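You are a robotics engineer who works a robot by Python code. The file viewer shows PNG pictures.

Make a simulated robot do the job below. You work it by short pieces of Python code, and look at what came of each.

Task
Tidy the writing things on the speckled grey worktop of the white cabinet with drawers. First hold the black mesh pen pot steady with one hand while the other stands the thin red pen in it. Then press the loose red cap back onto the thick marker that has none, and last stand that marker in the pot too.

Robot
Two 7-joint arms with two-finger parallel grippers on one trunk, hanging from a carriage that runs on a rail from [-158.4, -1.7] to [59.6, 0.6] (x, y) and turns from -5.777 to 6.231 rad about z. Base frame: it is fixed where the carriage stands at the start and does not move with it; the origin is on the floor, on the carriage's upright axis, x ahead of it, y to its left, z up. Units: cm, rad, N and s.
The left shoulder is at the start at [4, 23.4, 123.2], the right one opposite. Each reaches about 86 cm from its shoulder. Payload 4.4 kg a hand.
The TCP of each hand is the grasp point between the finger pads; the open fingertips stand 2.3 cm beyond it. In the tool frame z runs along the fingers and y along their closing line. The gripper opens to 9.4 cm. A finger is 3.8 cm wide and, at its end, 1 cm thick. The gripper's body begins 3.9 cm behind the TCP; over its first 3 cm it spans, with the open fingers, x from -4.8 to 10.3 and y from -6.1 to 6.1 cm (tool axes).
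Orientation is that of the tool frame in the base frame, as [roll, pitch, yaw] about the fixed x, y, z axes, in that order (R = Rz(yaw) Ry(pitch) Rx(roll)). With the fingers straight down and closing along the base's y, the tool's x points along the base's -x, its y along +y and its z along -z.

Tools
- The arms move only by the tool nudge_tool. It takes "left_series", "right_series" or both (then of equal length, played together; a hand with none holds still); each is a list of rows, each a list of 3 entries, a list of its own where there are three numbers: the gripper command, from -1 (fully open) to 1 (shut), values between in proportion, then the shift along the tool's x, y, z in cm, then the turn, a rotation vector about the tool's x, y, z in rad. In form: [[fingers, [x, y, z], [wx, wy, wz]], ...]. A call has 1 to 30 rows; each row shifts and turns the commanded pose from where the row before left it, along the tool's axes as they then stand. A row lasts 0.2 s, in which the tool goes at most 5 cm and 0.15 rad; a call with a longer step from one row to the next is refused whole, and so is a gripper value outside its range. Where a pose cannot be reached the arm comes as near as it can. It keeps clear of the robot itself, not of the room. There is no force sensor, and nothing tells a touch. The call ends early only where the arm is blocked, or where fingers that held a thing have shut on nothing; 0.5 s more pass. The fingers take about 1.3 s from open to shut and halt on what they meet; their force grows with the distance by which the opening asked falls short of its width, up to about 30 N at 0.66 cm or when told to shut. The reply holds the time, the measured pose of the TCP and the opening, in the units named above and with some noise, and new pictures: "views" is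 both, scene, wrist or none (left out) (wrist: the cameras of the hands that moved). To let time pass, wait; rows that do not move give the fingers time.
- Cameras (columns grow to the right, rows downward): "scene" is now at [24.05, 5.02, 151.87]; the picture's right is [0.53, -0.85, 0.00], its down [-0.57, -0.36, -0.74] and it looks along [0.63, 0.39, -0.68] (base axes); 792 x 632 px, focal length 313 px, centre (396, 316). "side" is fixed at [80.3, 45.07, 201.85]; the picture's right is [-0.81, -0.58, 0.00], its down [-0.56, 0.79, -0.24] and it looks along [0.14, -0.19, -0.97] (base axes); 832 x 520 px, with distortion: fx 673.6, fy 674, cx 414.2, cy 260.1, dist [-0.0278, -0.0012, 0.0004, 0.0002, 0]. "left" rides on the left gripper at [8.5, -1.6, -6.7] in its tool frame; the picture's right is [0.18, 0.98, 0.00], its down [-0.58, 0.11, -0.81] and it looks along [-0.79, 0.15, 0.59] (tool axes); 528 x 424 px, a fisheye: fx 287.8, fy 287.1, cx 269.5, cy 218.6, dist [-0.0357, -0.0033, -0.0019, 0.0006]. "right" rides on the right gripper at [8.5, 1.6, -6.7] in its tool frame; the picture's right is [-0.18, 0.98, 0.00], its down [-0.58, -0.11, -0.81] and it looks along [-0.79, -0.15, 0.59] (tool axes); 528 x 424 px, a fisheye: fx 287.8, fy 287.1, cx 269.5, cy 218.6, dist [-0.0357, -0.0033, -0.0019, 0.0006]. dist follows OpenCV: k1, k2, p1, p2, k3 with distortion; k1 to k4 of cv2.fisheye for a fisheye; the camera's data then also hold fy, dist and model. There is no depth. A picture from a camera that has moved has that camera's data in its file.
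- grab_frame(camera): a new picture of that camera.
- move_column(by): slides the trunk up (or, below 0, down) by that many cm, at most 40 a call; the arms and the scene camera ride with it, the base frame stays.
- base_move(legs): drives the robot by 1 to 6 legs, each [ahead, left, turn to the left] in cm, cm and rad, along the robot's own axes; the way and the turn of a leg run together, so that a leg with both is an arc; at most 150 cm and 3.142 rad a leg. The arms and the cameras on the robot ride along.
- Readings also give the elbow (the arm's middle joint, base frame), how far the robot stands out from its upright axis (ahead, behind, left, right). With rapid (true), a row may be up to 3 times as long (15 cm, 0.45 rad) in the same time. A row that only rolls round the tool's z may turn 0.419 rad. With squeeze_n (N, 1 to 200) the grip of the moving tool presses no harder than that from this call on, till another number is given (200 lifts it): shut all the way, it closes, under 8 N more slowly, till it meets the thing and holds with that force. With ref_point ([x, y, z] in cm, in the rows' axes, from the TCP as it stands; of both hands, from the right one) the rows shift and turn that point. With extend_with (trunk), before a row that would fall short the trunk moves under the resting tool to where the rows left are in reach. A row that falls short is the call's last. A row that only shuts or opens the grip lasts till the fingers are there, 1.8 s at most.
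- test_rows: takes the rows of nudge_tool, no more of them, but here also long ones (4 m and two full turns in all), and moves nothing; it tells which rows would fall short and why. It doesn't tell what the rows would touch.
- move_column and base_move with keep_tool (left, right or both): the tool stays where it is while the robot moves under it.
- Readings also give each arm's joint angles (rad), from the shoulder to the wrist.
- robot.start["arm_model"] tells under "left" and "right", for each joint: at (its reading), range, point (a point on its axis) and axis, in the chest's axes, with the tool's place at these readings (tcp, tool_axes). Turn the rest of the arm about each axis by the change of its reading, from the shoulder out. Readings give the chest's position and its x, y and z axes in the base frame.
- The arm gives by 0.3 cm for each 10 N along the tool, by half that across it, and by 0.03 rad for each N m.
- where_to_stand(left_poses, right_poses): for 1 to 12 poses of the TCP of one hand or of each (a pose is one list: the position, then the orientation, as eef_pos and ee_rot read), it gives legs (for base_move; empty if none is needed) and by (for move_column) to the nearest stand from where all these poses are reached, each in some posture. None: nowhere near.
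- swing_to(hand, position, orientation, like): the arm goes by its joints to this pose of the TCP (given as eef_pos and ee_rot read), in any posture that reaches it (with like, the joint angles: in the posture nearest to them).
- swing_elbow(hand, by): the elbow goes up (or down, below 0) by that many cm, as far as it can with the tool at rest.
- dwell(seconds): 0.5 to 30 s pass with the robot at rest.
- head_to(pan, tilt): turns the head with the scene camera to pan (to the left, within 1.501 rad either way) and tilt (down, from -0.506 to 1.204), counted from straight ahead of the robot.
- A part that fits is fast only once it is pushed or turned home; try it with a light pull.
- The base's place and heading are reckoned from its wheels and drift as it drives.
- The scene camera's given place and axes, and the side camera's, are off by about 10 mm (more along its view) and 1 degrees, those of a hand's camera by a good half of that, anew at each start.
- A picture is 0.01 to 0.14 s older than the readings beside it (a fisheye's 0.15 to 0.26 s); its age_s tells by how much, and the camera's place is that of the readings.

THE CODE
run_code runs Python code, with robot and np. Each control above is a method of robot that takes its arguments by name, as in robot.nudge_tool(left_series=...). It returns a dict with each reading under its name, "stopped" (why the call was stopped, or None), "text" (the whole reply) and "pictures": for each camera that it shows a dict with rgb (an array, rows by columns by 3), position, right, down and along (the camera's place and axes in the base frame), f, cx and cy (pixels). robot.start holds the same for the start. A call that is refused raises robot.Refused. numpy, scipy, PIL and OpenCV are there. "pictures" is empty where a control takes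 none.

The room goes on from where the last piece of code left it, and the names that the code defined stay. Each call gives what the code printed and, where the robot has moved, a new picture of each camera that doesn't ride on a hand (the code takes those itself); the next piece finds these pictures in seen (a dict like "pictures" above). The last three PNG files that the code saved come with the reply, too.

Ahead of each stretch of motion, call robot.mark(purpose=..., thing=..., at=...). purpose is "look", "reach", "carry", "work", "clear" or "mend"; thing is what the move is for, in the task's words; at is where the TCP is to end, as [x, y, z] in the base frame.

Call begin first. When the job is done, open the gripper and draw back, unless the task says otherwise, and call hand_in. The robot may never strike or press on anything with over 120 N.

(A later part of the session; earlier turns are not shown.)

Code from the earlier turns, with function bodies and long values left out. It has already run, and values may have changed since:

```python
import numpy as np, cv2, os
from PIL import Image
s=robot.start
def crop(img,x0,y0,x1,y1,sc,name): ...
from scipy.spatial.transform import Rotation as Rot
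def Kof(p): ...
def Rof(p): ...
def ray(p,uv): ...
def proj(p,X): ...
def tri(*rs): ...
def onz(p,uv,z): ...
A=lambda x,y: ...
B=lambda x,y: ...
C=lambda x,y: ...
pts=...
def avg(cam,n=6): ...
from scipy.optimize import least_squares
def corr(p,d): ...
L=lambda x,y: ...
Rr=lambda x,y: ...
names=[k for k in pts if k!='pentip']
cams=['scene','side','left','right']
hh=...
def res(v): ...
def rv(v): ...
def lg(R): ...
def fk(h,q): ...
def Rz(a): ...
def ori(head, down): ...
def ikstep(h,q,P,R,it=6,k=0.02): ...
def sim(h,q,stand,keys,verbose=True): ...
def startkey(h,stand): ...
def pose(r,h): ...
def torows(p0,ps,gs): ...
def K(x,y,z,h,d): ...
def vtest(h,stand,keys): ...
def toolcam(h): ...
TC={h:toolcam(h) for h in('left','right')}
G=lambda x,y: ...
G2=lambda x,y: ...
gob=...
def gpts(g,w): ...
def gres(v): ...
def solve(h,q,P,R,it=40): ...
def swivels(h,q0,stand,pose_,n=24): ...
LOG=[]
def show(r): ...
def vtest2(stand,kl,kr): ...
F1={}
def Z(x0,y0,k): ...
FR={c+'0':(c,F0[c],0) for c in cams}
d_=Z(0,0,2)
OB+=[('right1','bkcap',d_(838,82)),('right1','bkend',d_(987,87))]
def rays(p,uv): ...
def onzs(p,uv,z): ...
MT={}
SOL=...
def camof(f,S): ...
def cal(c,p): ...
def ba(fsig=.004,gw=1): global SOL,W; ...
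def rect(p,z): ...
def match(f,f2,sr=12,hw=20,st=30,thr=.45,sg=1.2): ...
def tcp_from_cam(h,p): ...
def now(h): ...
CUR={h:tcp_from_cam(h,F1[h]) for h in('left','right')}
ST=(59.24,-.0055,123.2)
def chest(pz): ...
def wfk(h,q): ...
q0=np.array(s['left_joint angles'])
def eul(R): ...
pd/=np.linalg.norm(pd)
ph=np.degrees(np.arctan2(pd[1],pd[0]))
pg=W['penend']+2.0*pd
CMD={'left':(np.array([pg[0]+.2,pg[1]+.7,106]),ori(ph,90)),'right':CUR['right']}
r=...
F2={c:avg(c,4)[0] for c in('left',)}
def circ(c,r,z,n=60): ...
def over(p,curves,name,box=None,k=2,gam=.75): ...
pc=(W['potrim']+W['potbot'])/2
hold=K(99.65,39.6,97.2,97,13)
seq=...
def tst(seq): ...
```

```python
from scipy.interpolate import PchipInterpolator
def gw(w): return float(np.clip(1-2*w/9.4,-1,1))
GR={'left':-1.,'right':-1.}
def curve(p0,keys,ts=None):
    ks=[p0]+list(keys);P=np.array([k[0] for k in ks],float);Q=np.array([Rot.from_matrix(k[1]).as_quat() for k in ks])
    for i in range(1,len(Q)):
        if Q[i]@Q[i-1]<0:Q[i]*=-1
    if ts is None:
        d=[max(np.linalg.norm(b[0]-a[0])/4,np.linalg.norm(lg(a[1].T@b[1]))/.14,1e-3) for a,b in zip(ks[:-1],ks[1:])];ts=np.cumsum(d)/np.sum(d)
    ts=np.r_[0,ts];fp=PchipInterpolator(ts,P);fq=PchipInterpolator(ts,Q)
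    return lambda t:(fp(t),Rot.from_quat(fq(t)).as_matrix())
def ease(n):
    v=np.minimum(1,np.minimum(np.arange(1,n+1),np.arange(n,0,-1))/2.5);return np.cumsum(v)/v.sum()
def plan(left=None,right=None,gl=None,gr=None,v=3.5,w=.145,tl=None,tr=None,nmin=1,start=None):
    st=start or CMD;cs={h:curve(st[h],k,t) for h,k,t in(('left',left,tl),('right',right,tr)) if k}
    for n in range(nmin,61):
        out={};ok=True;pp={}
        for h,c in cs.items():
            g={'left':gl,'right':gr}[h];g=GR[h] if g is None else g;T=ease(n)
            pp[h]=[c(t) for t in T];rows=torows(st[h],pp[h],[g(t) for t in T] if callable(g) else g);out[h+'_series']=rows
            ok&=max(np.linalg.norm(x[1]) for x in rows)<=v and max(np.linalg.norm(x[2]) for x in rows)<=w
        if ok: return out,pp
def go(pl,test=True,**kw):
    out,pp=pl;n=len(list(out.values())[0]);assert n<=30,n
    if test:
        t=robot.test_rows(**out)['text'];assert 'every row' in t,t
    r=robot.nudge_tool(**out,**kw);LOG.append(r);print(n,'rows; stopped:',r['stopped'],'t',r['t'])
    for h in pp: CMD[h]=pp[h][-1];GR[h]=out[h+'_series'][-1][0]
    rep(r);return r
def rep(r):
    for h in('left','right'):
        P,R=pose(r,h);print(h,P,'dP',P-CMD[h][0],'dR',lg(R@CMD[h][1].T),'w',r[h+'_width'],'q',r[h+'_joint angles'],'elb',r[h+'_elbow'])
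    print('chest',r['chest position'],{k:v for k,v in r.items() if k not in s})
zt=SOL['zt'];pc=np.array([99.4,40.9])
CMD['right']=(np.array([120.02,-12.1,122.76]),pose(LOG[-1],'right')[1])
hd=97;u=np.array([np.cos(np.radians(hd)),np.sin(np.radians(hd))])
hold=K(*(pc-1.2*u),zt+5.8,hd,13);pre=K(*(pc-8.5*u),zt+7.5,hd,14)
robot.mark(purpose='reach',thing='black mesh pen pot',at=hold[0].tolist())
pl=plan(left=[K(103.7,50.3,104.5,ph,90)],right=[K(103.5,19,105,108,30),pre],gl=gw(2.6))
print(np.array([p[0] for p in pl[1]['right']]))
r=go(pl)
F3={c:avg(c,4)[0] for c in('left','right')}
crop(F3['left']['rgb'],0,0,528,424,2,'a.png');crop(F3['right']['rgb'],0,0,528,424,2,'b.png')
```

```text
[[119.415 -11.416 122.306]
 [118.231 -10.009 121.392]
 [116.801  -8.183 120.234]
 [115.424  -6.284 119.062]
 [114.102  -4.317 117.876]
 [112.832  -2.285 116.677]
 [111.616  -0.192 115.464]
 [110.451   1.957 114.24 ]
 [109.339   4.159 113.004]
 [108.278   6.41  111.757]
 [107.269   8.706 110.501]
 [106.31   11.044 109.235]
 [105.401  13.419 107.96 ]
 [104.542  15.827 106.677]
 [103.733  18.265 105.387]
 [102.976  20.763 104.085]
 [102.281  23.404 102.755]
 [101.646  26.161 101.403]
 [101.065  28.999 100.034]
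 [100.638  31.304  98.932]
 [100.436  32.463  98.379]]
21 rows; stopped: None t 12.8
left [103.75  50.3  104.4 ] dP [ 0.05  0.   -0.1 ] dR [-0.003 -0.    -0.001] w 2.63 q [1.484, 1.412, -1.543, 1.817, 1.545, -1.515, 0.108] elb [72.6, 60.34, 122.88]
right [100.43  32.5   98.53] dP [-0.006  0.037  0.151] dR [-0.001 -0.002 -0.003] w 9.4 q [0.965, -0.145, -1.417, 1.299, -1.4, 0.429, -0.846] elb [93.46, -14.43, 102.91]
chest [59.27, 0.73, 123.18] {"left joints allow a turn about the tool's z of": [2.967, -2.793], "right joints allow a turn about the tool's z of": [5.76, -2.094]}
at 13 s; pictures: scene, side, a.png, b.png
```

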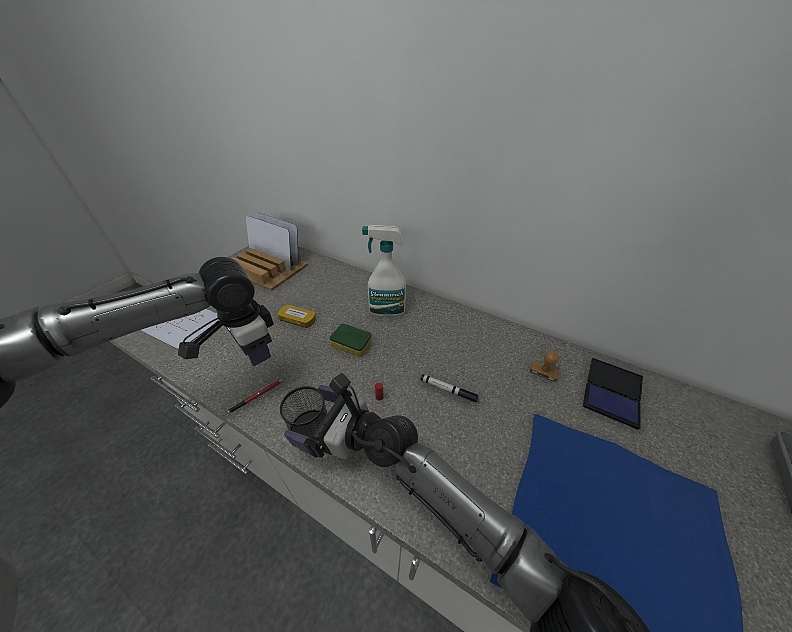

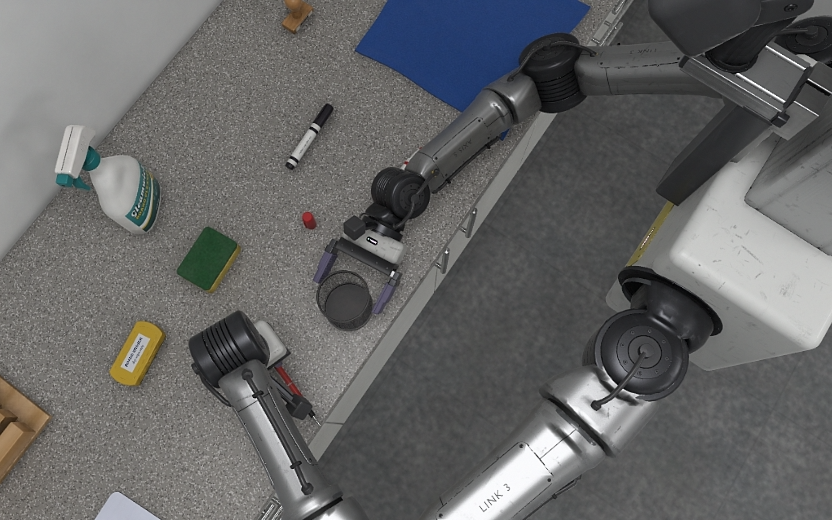

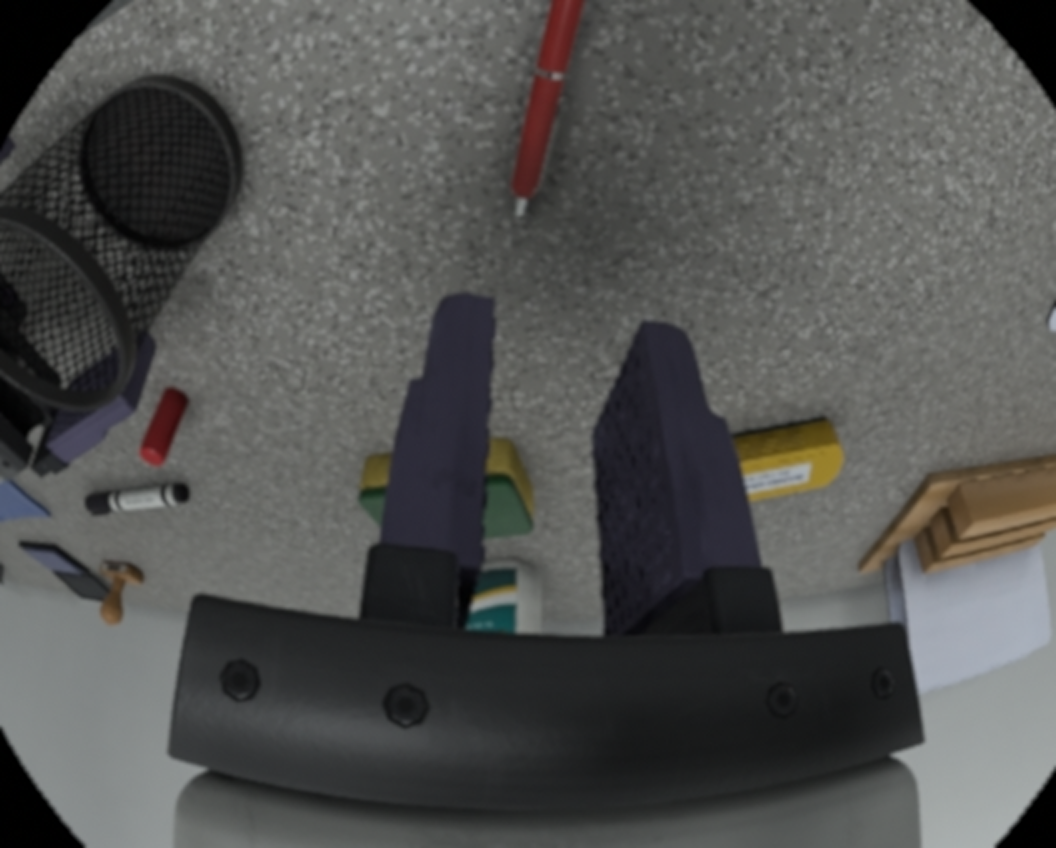

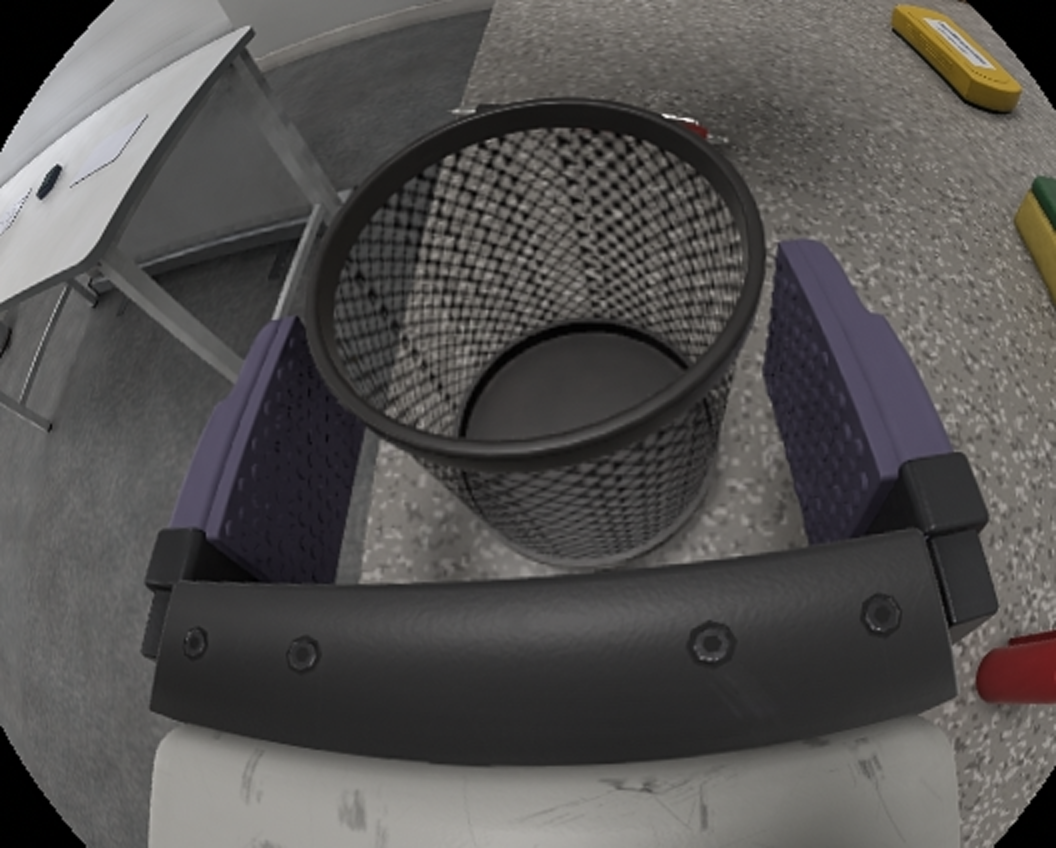

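```python
F3['side']=avg('side',3)[0];F3['scene']=avg('scene',3)[0]
import inspect
FR['left3']=('left',F3['left'],1);FR['right3']=('right',F3['right'],1)
match('left3','side0');match('left3','left2');match('right3','side0',hw=14,st=14,sr=10);match('right3','left3',hw=14,st=14,sr=10)
def ba(fsig=.003,gw=1,ep=.07,er=.002):
    global SOL,W
    fl=[f for f in FR if FR[f][0]!='side']
    def un(v): return {'D':v[:24].reshape(4,6),'g':v[24:32],'odo':v[32:35],'zt':v[35],'fs':v[36:40],'X':v[40:40+3*len(names)].reshape(-1,3),'e':dict(zip(fl,v[40+3*len(names):].reshape(-1,6)))}
    def res(v,rep=False):
        S=un(v);r=[];cp={f:camof(f,S) for f in FR}
        for f in FR:
            ob=[(k,uv) for ff,k,uv in OB if ff==f]
            if ob: r.append(((proj(cp[f],S['X'][[names.index(k) for k,_ in ob]])-[uv for _,uv in ob])/.7).ravel())
        for (f,f2),(u,u2) in MT.items():
            e=(onzs(cp[f],u,S['zt'])-onzs(cp[f2],u2,S['zt']))[:,:2];r.append((e/.035).ravel())
            if rep: print(f,f2,len(u),'med %.3f'%np.median(np.linalg.norm(e,axis=1)),end='; ')
        for i,c in enumerate(cams):
            f=1 if i<2 else .6
            r+=[S['D'][i,:3]/(np.array([1,1,1.5])*f),S['D'][i,3:]/(0.013*f)]
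        r.append([(S['X'][names.index(k),2]-S['zt']-h)/.12 for k,h in hh.items()])
        r+=[S['odo']/[.6,.3,.006],S['fs']/fsig]+[e/[ep,ep,ep,er,er,er] for e in S['e'].values()]
        X=gpts(S['g'],9.42)
        for i,h in enumerate(('left','right')):
            c=corr(TC[h],S['D'][2+i]);c['f']*=1+S['fs'][2+i];c['fy']*=1+S['fs'][2+i]
            ks=list(gob[h]);r.append(gw*((proj(c,[X[k] for k in ks])-[gob[h][k] for k in ks])/np.array([.6 if k[0]=='s' else 1.5 for k in ks])[:,None]).ravel())
        r.append([(S['g'][7]-1.9)/.1,(S['g'][2]+3.9)/.2])
        return np.concatenate(r)
    v0=np.r_[SOL['D'].ravel(),SOL['g'],SOL['odo'],SOL['zt'],SOL['fs'],SOL['X'].ravel(),np.ravel([SOL['e'].get(f,np.zeros(6)) for f in fl])]
    o=least_squares(res,v0,loss='soft_l1',f_scale=1.5,x_scale='jac',max_nfev=40);SOL=un(o.x);res(o.x,True)
    sg=np.sqrt(np.diag(np.linalg.inv(o.jac.T@o.jac)))
    print('\ncost',o.cost,'zt',SOL['zt'],'+-',sg[35],'odo',SOL['odo'],'fs',SOL['fs']);print(SOL['D'])
    W=dict(zip(names,SOL['X']));print({k:v.round(2).tolist() for k,v in W.items()})
    for f in fl[-4:]:print(f,SOL['e'][f])
ba()
zt=SOL['zt']
pr=camof('right3',SOL)
rim=[d_(*x) for x in[(560,103),(660,120),(735,175),(757,250),(730,335),(660,400),(580,435),(500,448),(420,437),(350,395),(316,320),(335,235),(390,165),(470,118)]]
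def fitrim(p,uv,r=None):
    def f(v):
        X=onzs(p,uv,v[2]);return np.linalg.norm(X[:,:2]-v[:2],axis=1)-r
    o=least_squares(f,[100,36,100.3]);return o.x,np.abs(o.fun).max()
for r_ in(3.95,4.05,4.15):print(r_,fitrim(pr,rim,r_))
ps=cal('side',F3['side']);print(onz(ps,(349,304.5),zt+.3),onz(ps,(343,297),zt+9.3))
c3=fitrim(pr,rim,4.05)[0]
over(ps,[circ(c3,4.05,c3[2],30),circ(c3,4.1,zt,30),np.linspace(W['penend'],W['pengrip'],6),np.linspace(W['capbot'],W['captop'],2)],'a.png',(260,200,420,430),5)
over(camof('left3',SOL),[circ(c3,4.05,c3[2]),circ(c3,4.1,zt),np.linspace(W['penend'],W['pengrip'],12),np.linspace(W['capbot'],W['captop'],4)],'b.png',(0,0,330,240),4)
over(pr,[],'c.png',(310,35,390,85),12)
```

```text
left3 side0 70 [ 0.147 -0.004  0.   ]
left3 left2 35 [ 0.141 -0.003  0.   ]
right3 side0 257 [ 0.031 -0.198  0.   ]
right3 left3 149 [-0.115 -0.206  0.   ]
left1 side0 198 med 0.013; right1 side0 64 med 0.009; scene1 side0 252 med 0.009; left1 scene1 188 med 0.015; right1 scene1 66 med 0.011; left2 side0 94 med 0.013; left2 left1 108 med 0.022; left3 side0 70 med 0.013; left3 left2 35 med 0.007; right3 side0 257 med 0.009; right3 left3 149 med 0.013; 
cost 368.1487061632814 zt 90.95633210863046 +- 0.06852328020115862 odo [0.212 0.026 0.001] fs [-0.006  0.012  0.001  0.   ]
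[[-0.08   0.64  -1.527 -0.007  0.023 -0.   ]
 [ 0.359  1.36  -1.019  0.015  0.     0.009]
 [-0.357 -0.919  0.666 -0.001  0.011  0.003]
 [ 0.088 -0.142  0.849  0.007 -0.01  -0.001]]
{'mtip': [106.7, 4.89, 91.83], 'mband1': [106.61, 9.05, 91.9], 'mband2': [106.54, 15.45, 91.88], 'mend': [106.49, 17.16, 91.88], 'captop': [114.29, 27.27, 95.18], 'capbot': [114.2, 27.22, 90.97], 'bkend': [123.38, 21.41, 91.97], 'bkcap': [124.71, 7.75, 91.91], 'potrim': [99.35, 40.96, 100.05], 'potbot': [99.28, 40.93, 91.19], 'penend': [105.38, 49.26, 91.47], 'penmid': [97.61, 51.66, 91.52], 'pengrip': [94.45, 52.66, 91.46]}
right1 [ 0.056  0.021 -0.108  0.001 -0.    -0.   ]
left2 [-0.019  0.016  0.024 -0.001  0.003  0.   ]
left3 [ 0.024  0.021  0.096 -0.001 -0.    -0.   ]
right3 [ 0.019  0.187 -0.091 -0.    -0.001 -0.003]
3.95 (array([100.413,  35.217, 100.485]), np.float64(0.07141999030028057))
4.05 (array([100.358,  35.386, 100.306]), np.float64(0.07322807538007048))
4.15 (array([100.302,  35.555, 100.127]), np.float64(0.07503617613560731))
[100.5    34.806  91.256] [100.213  35.31  100.256]
at 13 s; pictures: a.png, b.png, c.png
```

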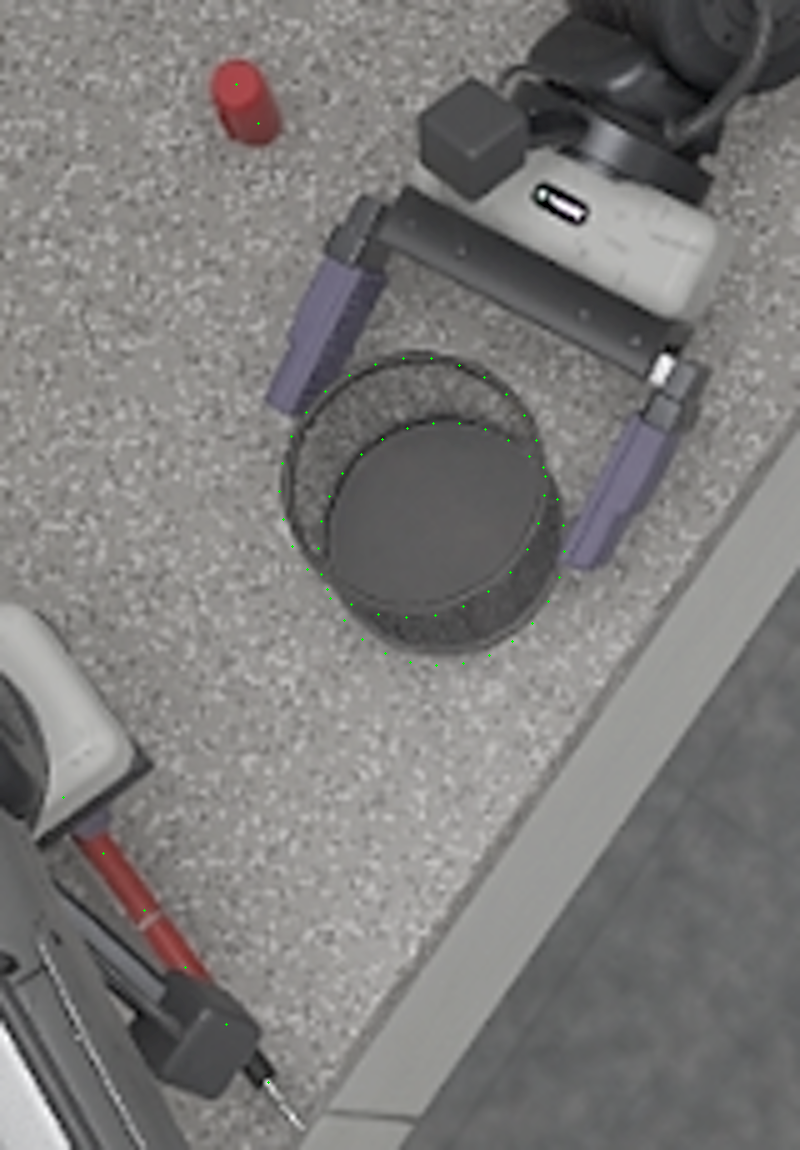

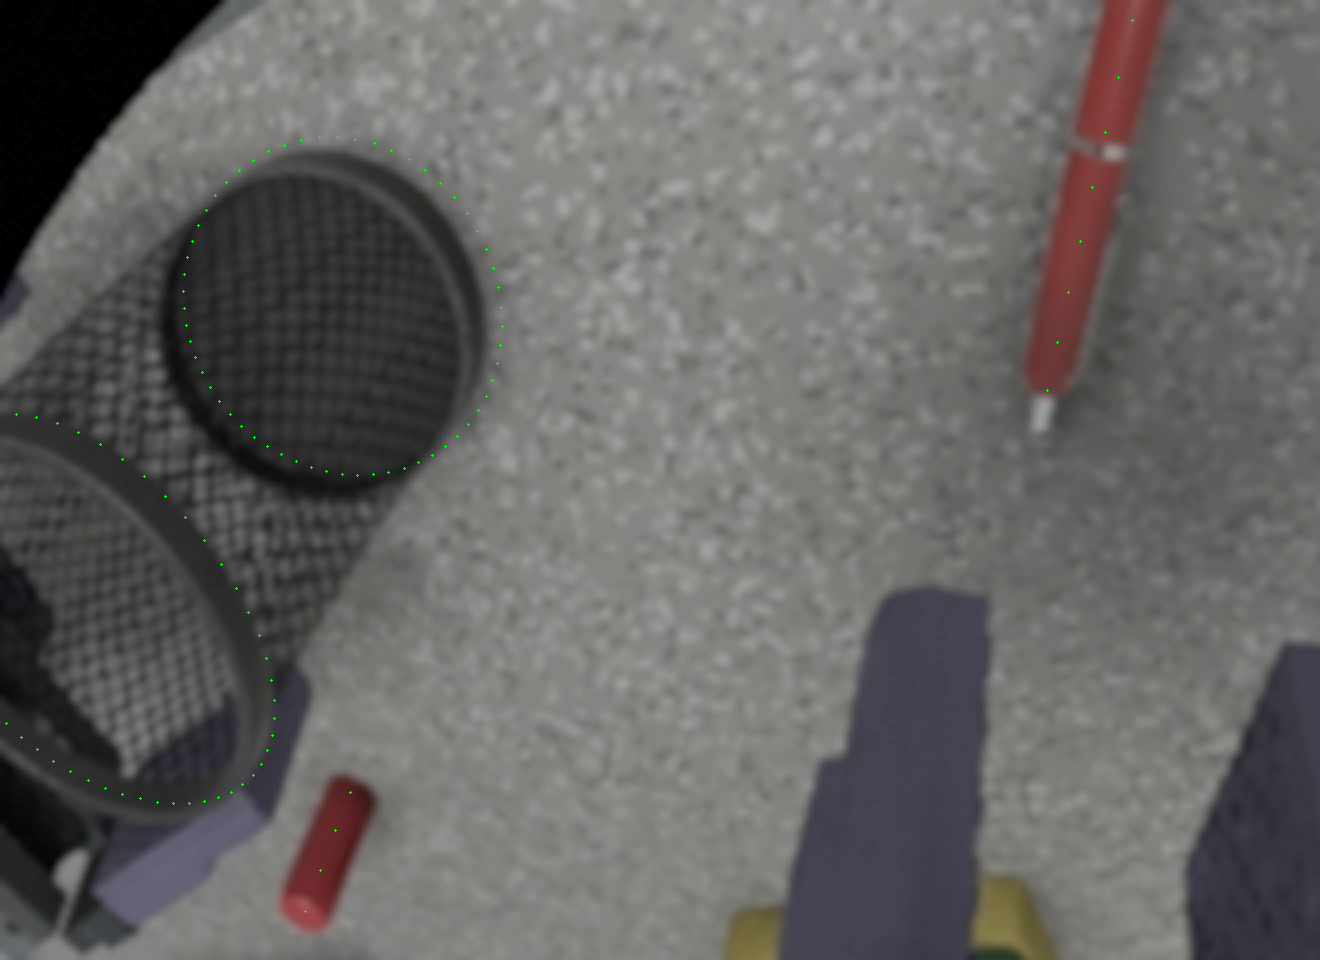

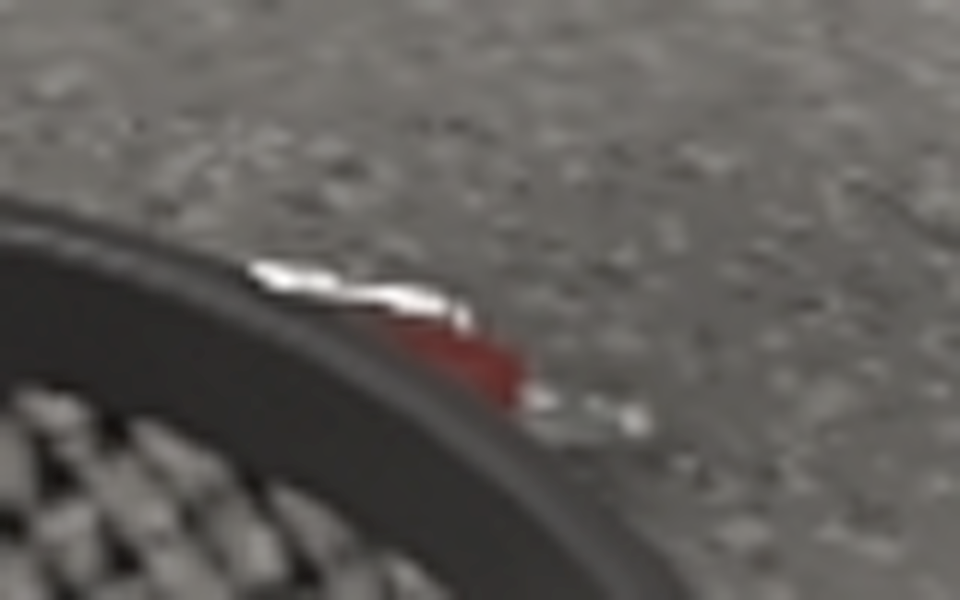

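```python
pl3=camof('left3',SOL);z4=Z(0,0,4)
X=onzs(pl3,[z4(*x) for x in[(320,150),(400,170),(455,235),(487,320),(470,410)]],zt+.05)
X2=onzs(pl3,[z4(*x) for x in[(163,310),(185,400),(250,470),(340,495)]],zt+.5)
XX=np.r_[X,X2][:,:2];o=least_squares(lambda v:np.linalg.norm(XX-v[:2],axis=1)-v[2],[100,35,4]);print(o.x)
pc=np.array([100.45,35.0])
hold=K(*(pc-1.4*u),zt+6.4,hd,13)
robot.mark(purpose='reach',thing='black mesh pen pot',at=hold[0].tolist())
def addrow(pl,**g):
    out,pp=pl
    for h in pp:
        out[h+'_series'].append([float(g.get(h,out[h+'_series'][-1][0])),[0,0,0],[0,0,0]]);pp[h].append(pp[h][-1])
    return pl
r=go(addrow(plan(right=[hold],v=.8),right=1),squeeze_n=12)
F4={c:avg(c,3)[0] for c in('left','right')}
over(cal('left',F4['left']),[circ(pc,4.1,zt),np.linspace(W['penend'],W['pengrip'],12)],'a.png');over(cal('right',F4['right']),[circ(pc,4.0,zt+9.4)],'b.png')
```

```text
[100.461  35.012   4.11 ]
3 rows; stopped: None t 14.8
left [103.75  50.3  104.4 ] dP [ 0.05  0.   -0.1 ] dR [-0.003 -0.    -0.001] w 2.63 q [1.484, 1.412, -1.543, 1.817, 1.545, -1.515, 0.108] elb [72.6, 60.34, 122.88]
right [100.52  33.68  97.34] dP [-0.101  0.07  -0.016] dR [ 0.001 -0.004 -0.003] w 8.0 q [0.92, -0.187, -1.381, 1.227, -1.36, 0.452, -0.955] elb [92.17, -13.04, 101.71]
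chest [59.26, 0.73, 123.18] {"right joints allow a turn about the tool's z of": [5.76, -1.92]}
at 15 s; pictures: scene, side, a.png, b.png
```

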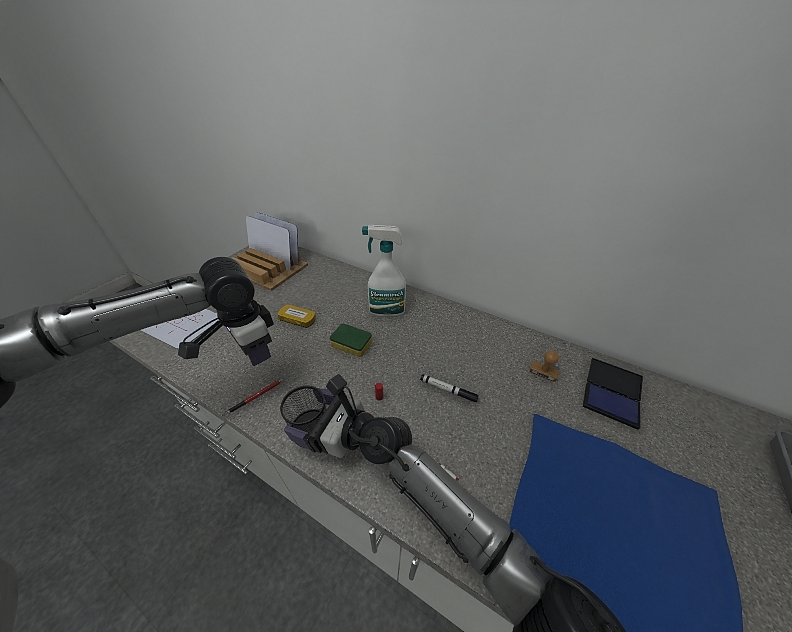

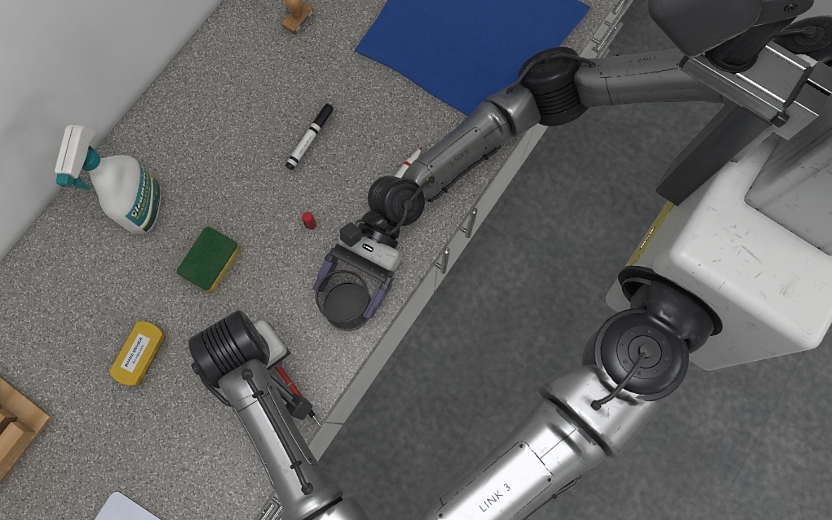

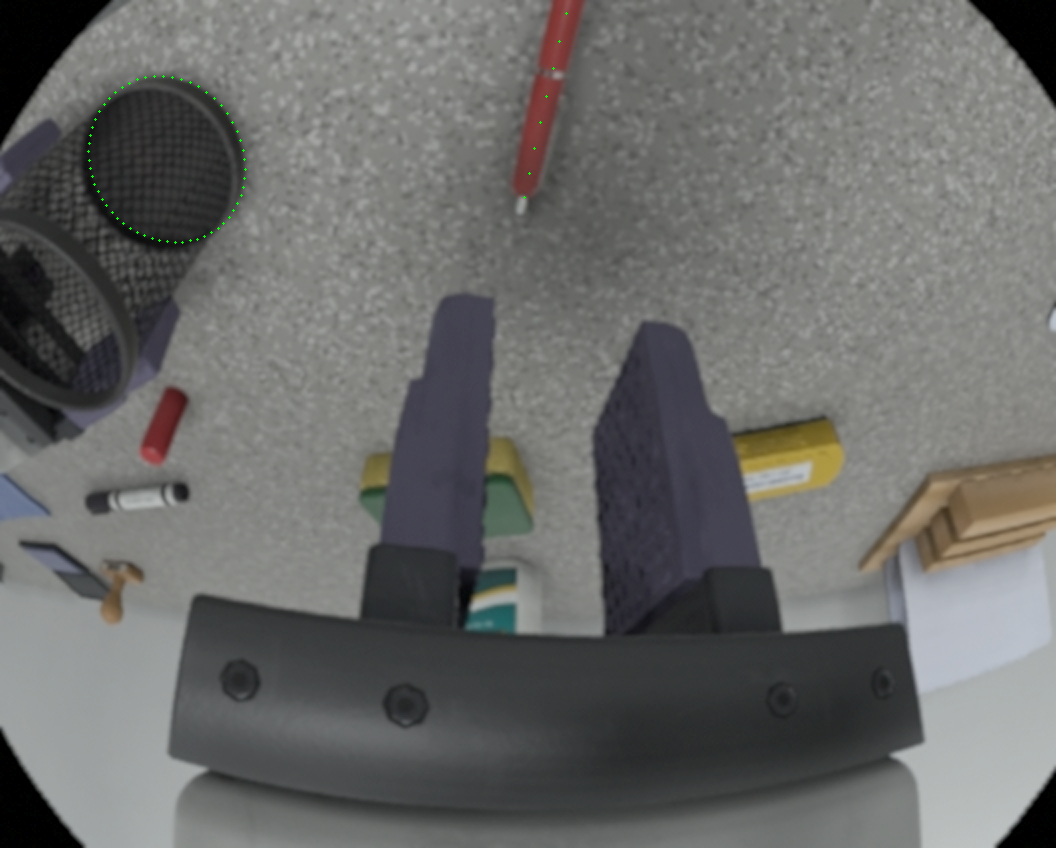

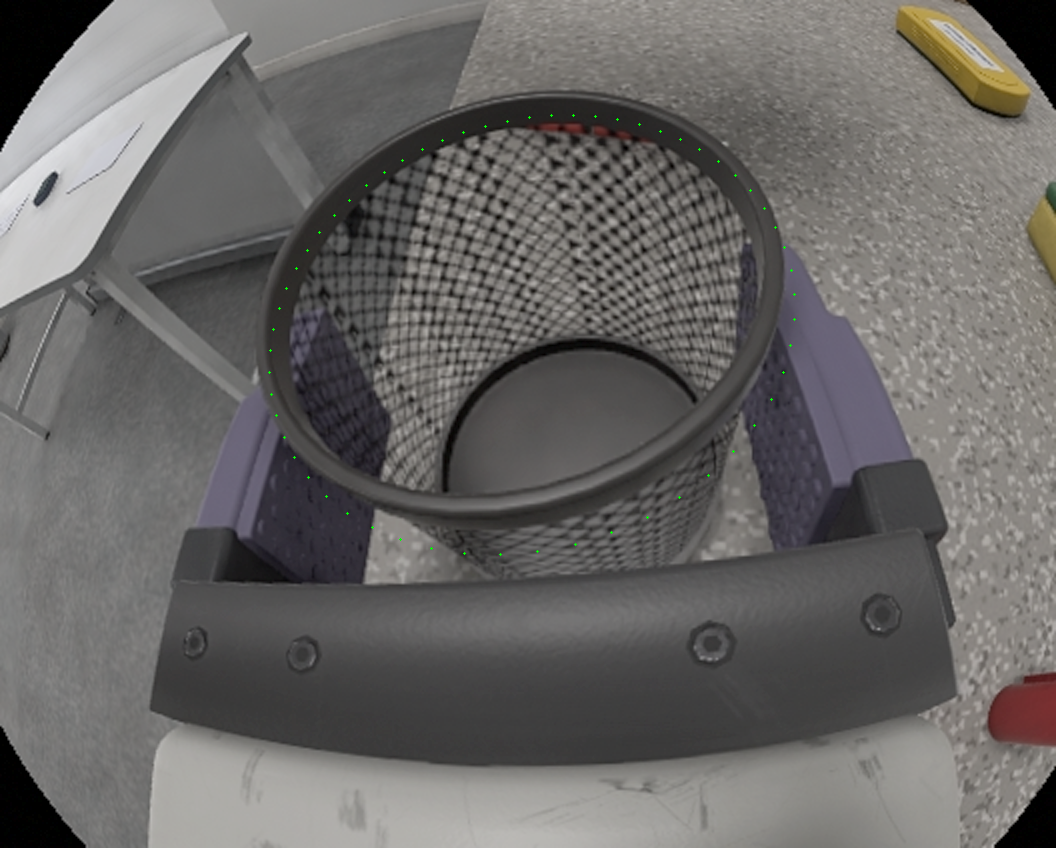

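```python
def true_tcp(h,f):
    p=camof(f,SOL);m=cal(h,TC[h]);R=Rof(p)@Rof(m).T;U,_,vt=np.linalg.svd(R);R=U@vt;return p['position']-R@m['position'],R
tp=true_tcp('left','left3');print(tp[0],CMD['left'][0],lg(tp[1]@CMD['left'][1].T))
off=tp[0]-CMD['left'][0]
pg=W['penend']+1.6*pd
tgt=np.array([pg[0]+.03,pg[1]+.09,zt+2.3+.13])-off*.7;print(tgt)
robot.mark(purpose='reach',thing='thin red pen',at=tgt.tolist())
r=go(plan(left=[(tgt,ori(ph,90))],v=2.2))
F5={c:avg(c,3)[0] for c in('left',)}
def locate(c,p,name,refs=('side0',),**kw):
    # pose of one frame from the speckles, all else fixed
    FR[name]=(c,p,1);SOL['e'][name]=np.zeros(6)
    for it in range(2):
        for f2 in refs: match(name,f2,**kw)
        ks=[k for k in MT if k[0]==name];T={k:onzs(camof(k[1],SOL),MT[k][1],SOL['zt']) for k in ks}
        def f(e):
            SOL['e'][name]=e;q=camof(name,SOL)
            return np.concatenate([((onzs(q,MT[k][0],SOL['zt'])-T[k])[:,:2]/.025).ravel() for k in ks]+[e/[.15,.15,.15,.004,.004,.004]])
        o=least_squares(f,SOL['e'][name],loss='soft_l1');SOL['e'][name]=o.x
    print(name,'e',o.x,'med',np.median(np.abs(o.fun))*.025);return camof(name,SOL)
q=locate('left',F5['left'],'left5',hw=14,st=14,sr=10)
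print(true_tcp('left','left5')[0],zt+2.3)
over(q,[np.linspace(W['penend'],W['pengrip'],24)],'a.png')
```

```text
[103.668  50.195 104.401] [103.7  50.3 104.5] [-0.002  0.     0.   ]
[103.906  49.899  93.456]
7 rows; stopped: None t 16.7
left [103.9   49.85  93.28] dP [-0.006 -0.049 -0.176] dR [-0.003 -0.    -0.001] w 2.63 q [1.367, 1.349, -1.712, 1.745, 1.464, -1.243, 0.12] elb [74.63, 60.01, 120.23]
right [100.52  33.68  97.34] dP [-0.101  0.07  -0.016] dR [ 0.001 -0.003 -0.002] w 7.99 q [0.923, -0.185, -1.382, 1.23, -1.361, 0.45, -0.948] elb [92.51, -13.0, 101.51]
chest [59.15, 0.58, 123.0] {"left joints allow a turn about the tool's z of": [3.142, -2.793]}
left5 side0 150 [0.476 0.159 0.   ]
left5 side0 162 [0.006 0.002 0.   ]
left5 e [-0.084  0.173 -0.157 -0.001 -0.001 -0.   ] med 0.006141462374230855
[103.928  49.798  93.481] 93.25633210863046
at 17 s; pictures: scene, side, a.png
```

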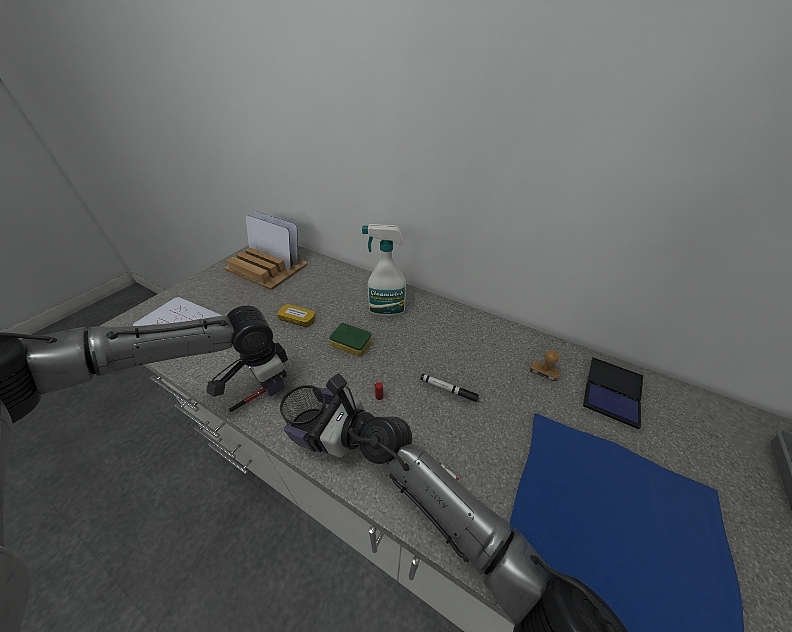

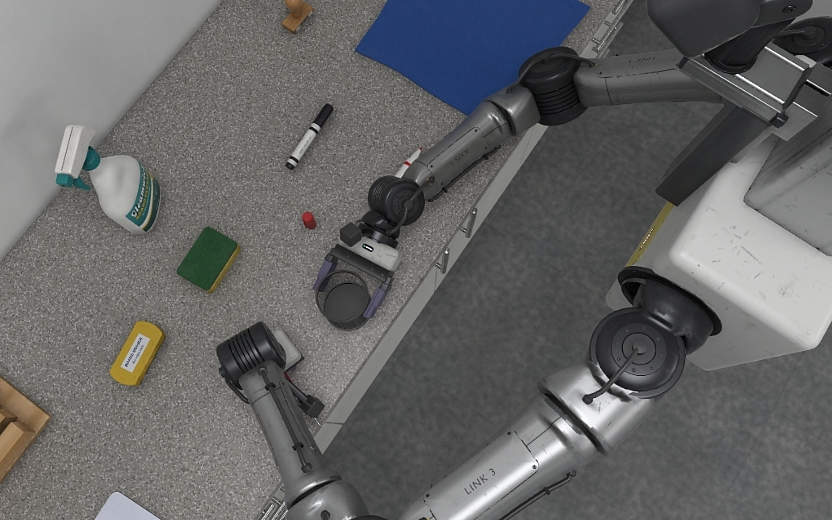

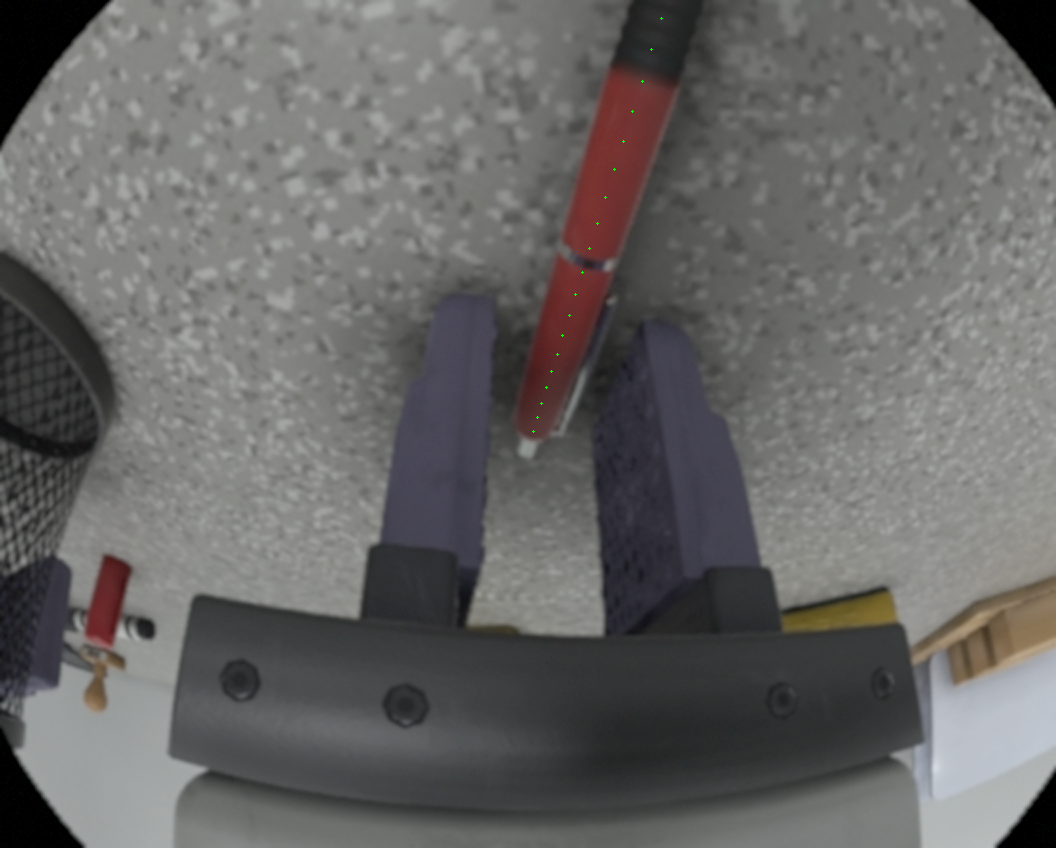

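```python
P,R=CMD['left']
r=go(addrow(plan(left=[(P+[0,0,-.08],R)],gl=gw(2.0)),left=1),squeeze_n=15)
F6={c:avg(c,2)[0] for c in('left',)}
over(cal('left',F6['left']),[],'a.png')
```

```text
2 rows; stopped: None t 18.1
left [103.95  49.81  93.28] dP [ 0.044 -0.089 -0.096] dR [-0.003 -0.    -0.001] w 1.14 q [1.365, 1.347, -1.71, 1.745, 1.464, -1.243, 0.12] elb [74.63, 60.01, 120.23]
right [100.53  33.68  97.34] dP [-0.091  0.07  -0.016] dR [ 0.001 -0.003 -0.002] w 7.99 q [0.923, -0.185, -1.382, 1.23, -1.361, 0.45, -0.948] elb [92.51, -13.0, 101.51]
chest [59.15, 0.58, 123.0] {"left joints allow a turn about the tool's z of": [3.142, -2.793]}
at 18 s; pictures: scene, side, a.png
```

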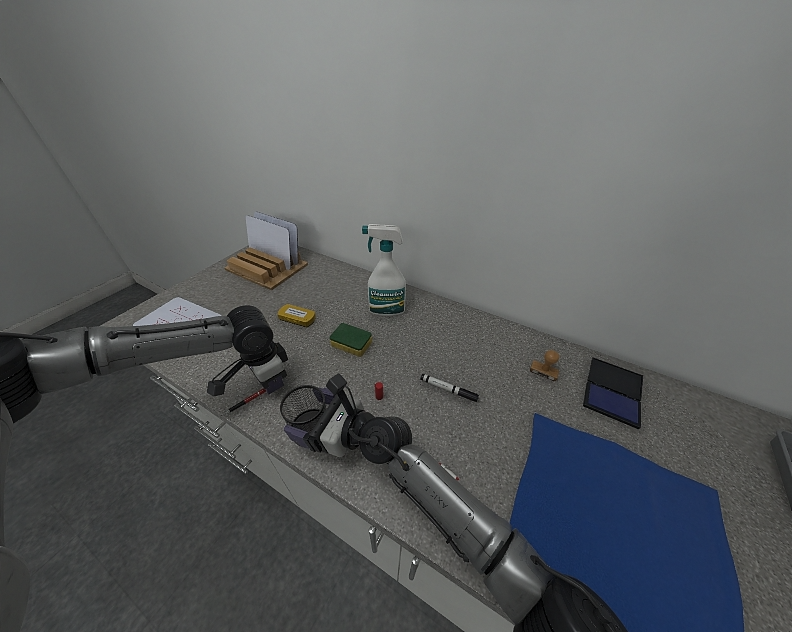

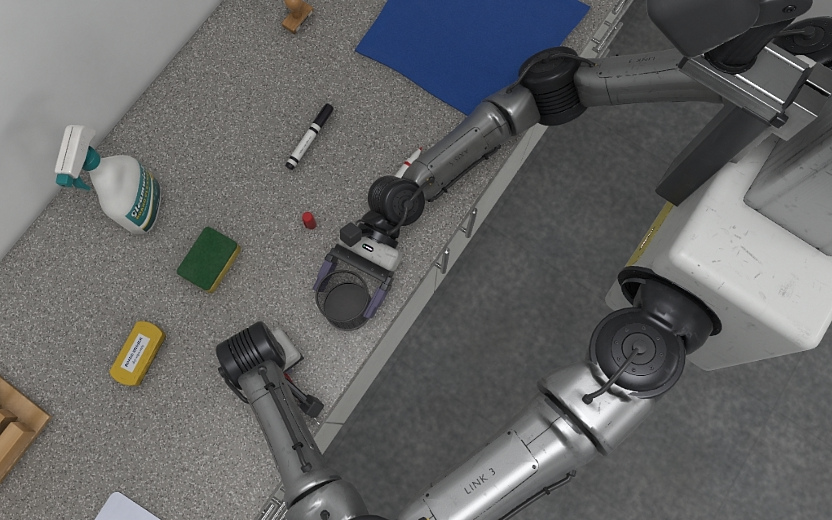

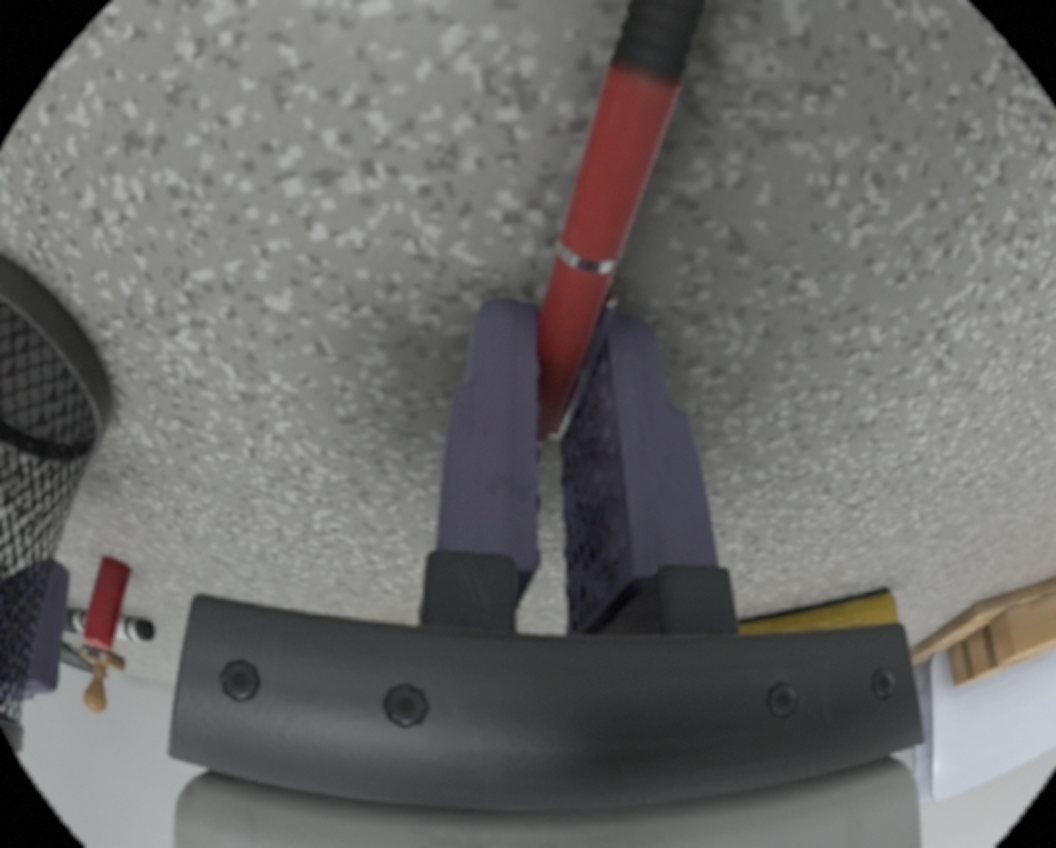

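```python
from scipy.spatial import cKDTree
def boxp(a,b,d=.6):
    g=np.stack(np.meshgrid(*[np.linspace(x,y,max(2,int(abs(y-x)/d)+1)) for x,y in zip(a,b)],indexing='ij'),-1).reshape(-1,3)
    return g[(np.isclose(g,a)|np.isclose(g,b)).any(1)]
def sph(c,r,n=300):
    i=np.arange(n)+.5;z=1-2*i/n;a=i*2.39996;return np.array(c)+r*np.c_[np.sqrt(1-z*z)*np.cos(a),np.sqrt(1-z*z)*np.sin(a),z]
def handp(h,w):
    sg=-1 if h=='left' else 1
    return np.vstack([boxp([-1.9,w/2,-3.9],[1.9,w/2+1.35,2.3]),boxp([-1.9,-w/2-1.35,-3.9],[1.9,-w/2,2.3]),boxp([-2.8,-4.8,-10],[2.8,4.8,-3.85]),boxp([-4.8,-2,-9],[-2.8,2,-4.5]),sph([9.2,1.7*sg,-7.2],2.2),sph([0,0,-16],6.5,600),sph([6,sg,-9],1.2,60),sph([0,0,-10.5],4.5)])
def tw(pz,X): return np.asarray(X)@pz[1].T+pz[0]
def dist(a,b): return cKDTree(a).query(b)[0].min()
potp=lambda:np.vstack([circ(pc,4.1,z) for z in np.linspace(zt,zt+9.7,20)])
tipw=onz(camof('side0',SOL),pts['pentip'][1],zt+.5);tipt=CMD['left'][1].T@(tipw-CMD['left'][0]);print(tipt)
def at_pt(Xw,Xt,R): return np.array(Xw,float)-R@Xt,R
lh=153;Ri=ori(lh,157);back=np.array([np.cos(np.radians(lh)),np.sin(np.radians(lh))])
above=at_pt([*(pc+1.2*back),zt+12],tipt,Ri);ins=at_pt([*(pc+2.6*back),zt+.55],tipt,Ri)
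P,R=CMD['left']
keys=[(P+[0,0,3],R),(np.array([103.6,47.5,108]),ori(159,125)),(above[0]+[.4,4.5,0],ori(154,152)),above]
pl=plan(left=keys,v=3,w=.13)
rp=tw(CMD['right'],handp('right',8));penp=np.linspace(tipt,tipt*[-.2,1,1],20);lp=np.vstack([handp('left',1.1),penp])
for pz in pl[1]['left']+[ins]: print(pz[0],tw(pz,tipt),'%.1f %.1f'%(dist(tw(pz,lp),rp),dist(tw(pz,lp),potp())))
print(robot.test_rows(left_series=torows(CMD['left'],keys+[ins],1))['text'])
```

```text
[11.622 -0.247  1.919]
[103.906  49.899  94.514] [92.742 53.139 92.595] 7.6 6.4
[103.906  49.898  96.567] [92.743 53.138 94.645] 7.8 6.4
[103.896  49.815  98.712] [92.804 53.066 96.43 ] 8.5 6.6
[103.869  49.601 100.691] [92.992 52.864 97.552] 9.7 7.3
[103.828  49.272 102.523] [93.355 52.517 98.21 ] 10.0 8.2
[103.774  48.846 104.231] [93.911 52.016 98.619] 10.1 8.3
[103.709  48.338 105.836] [94.616 51.374 98.986] 10.5 8.2
[103.635  47.765 107.359] [95.357 50.628 99.479] 11.0 8.1
[103.535  47.051 108.875] [ 96.022  49.732 100.205] 11.3 8.3
[103.34   45.831 110.546] [ 96.704  48.286 101.126] 11.6 8.7
[103.077  44.18  112.168] [ 97.4    46.362 102.078] 10.9 7.5
[102.784  42.233 113.496] [ 98.065  44.11  102.865] 9.4 5.8
[102.498  40.124 114.287] [ 98.637  41.696 103.267] 7.5 3.9
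[102.25   37.878 114.404] [ 99.057  39.184 103.139] 5.5 2.5
[102.06   35.675 114.404] [ 99.292  36.798 103.007] 3.7 3.1
[101.965  34.505 114.404] [ 99.381  35.545 102.956] 2.9 3.7
[100.718  35.141 102.954] [98.133 36.18  91.506] 2.1 1.3
every row is in reach
at 18 s; pictures: scene, side
```

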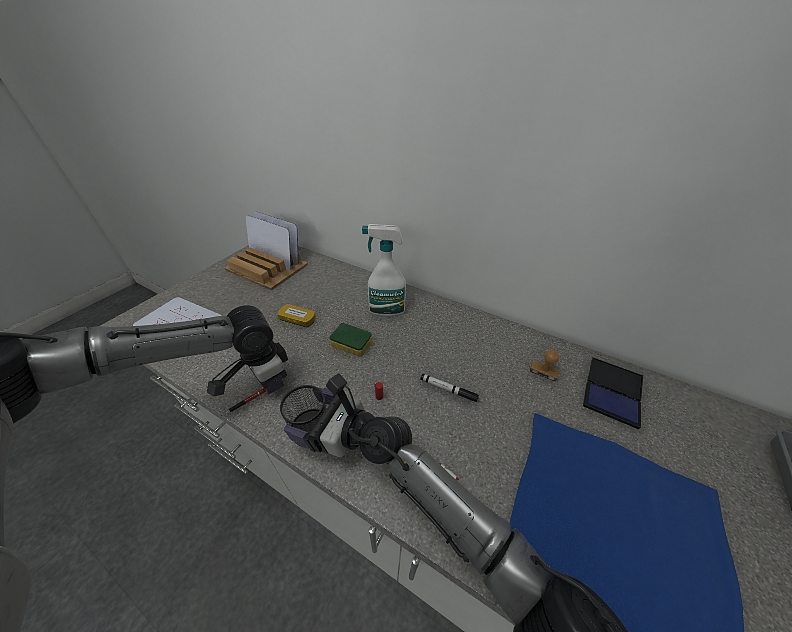

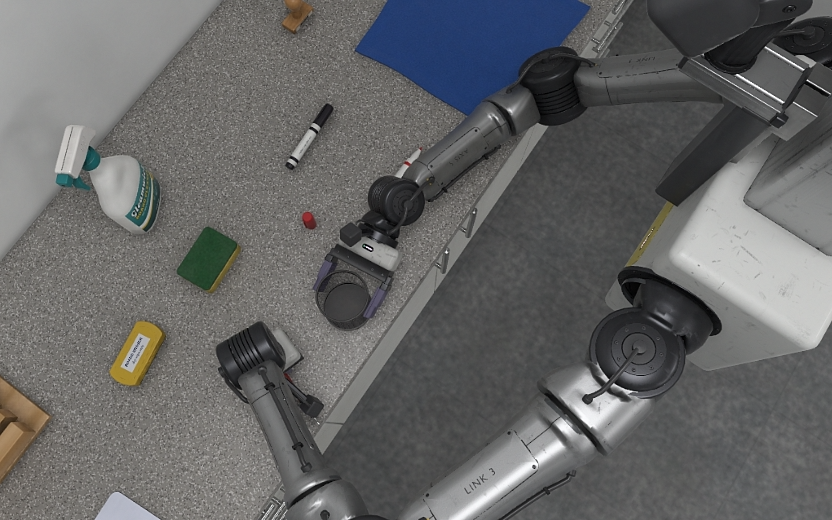

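```python
robot.mark(purpose='carry',thing='thin red pen',at=ins[0].tolist())
r=go(pl)
F7={c:avg(c,2)[0] for c in('left','right','scene')}
pw=tw(CMD['left'],penp)
over(cal('left',F7['left']),[pw,circ(pc,4.0,zt+9.6)],'a.png');over(cal('right',F7['right']),[pw,circ(pc,4.0,zt+9.6)],'b.png')
over(cal('scene',F7['scene']),[pw[::4],circ(pc,4.0,zt+9.6,20)],'c.png',(150,290,400,480),4)
```

```text
16 rows; stopped: None t 21.8
left [102.02  34.52 114.49] dP [0.055 0.015 0.086] dR [ 0.001 -0.002  0.001] w 1.12 q [1.494, 1.667, -1.585, 2.429, 0.82, -0.445, 0.757] elb [63.16, 61.5, 123.17]
right [100.52  33.68  97.34] dP [-0.101  0.07  -0.016] dR [ 0.001 -0.004  0.002] w 7.99 q [0.923, -0.185, -1.382, 1.23, -1.363, 0.45, -0.948] elb [92.51, -13.0, 101.51]
chest [59.15, 0.59, 123.0] {"left joints allow a turn about the tool's z of": [3.84, -2.269]}
at 22 s; pictures: scene, side, a.png, b.png, c.png
```

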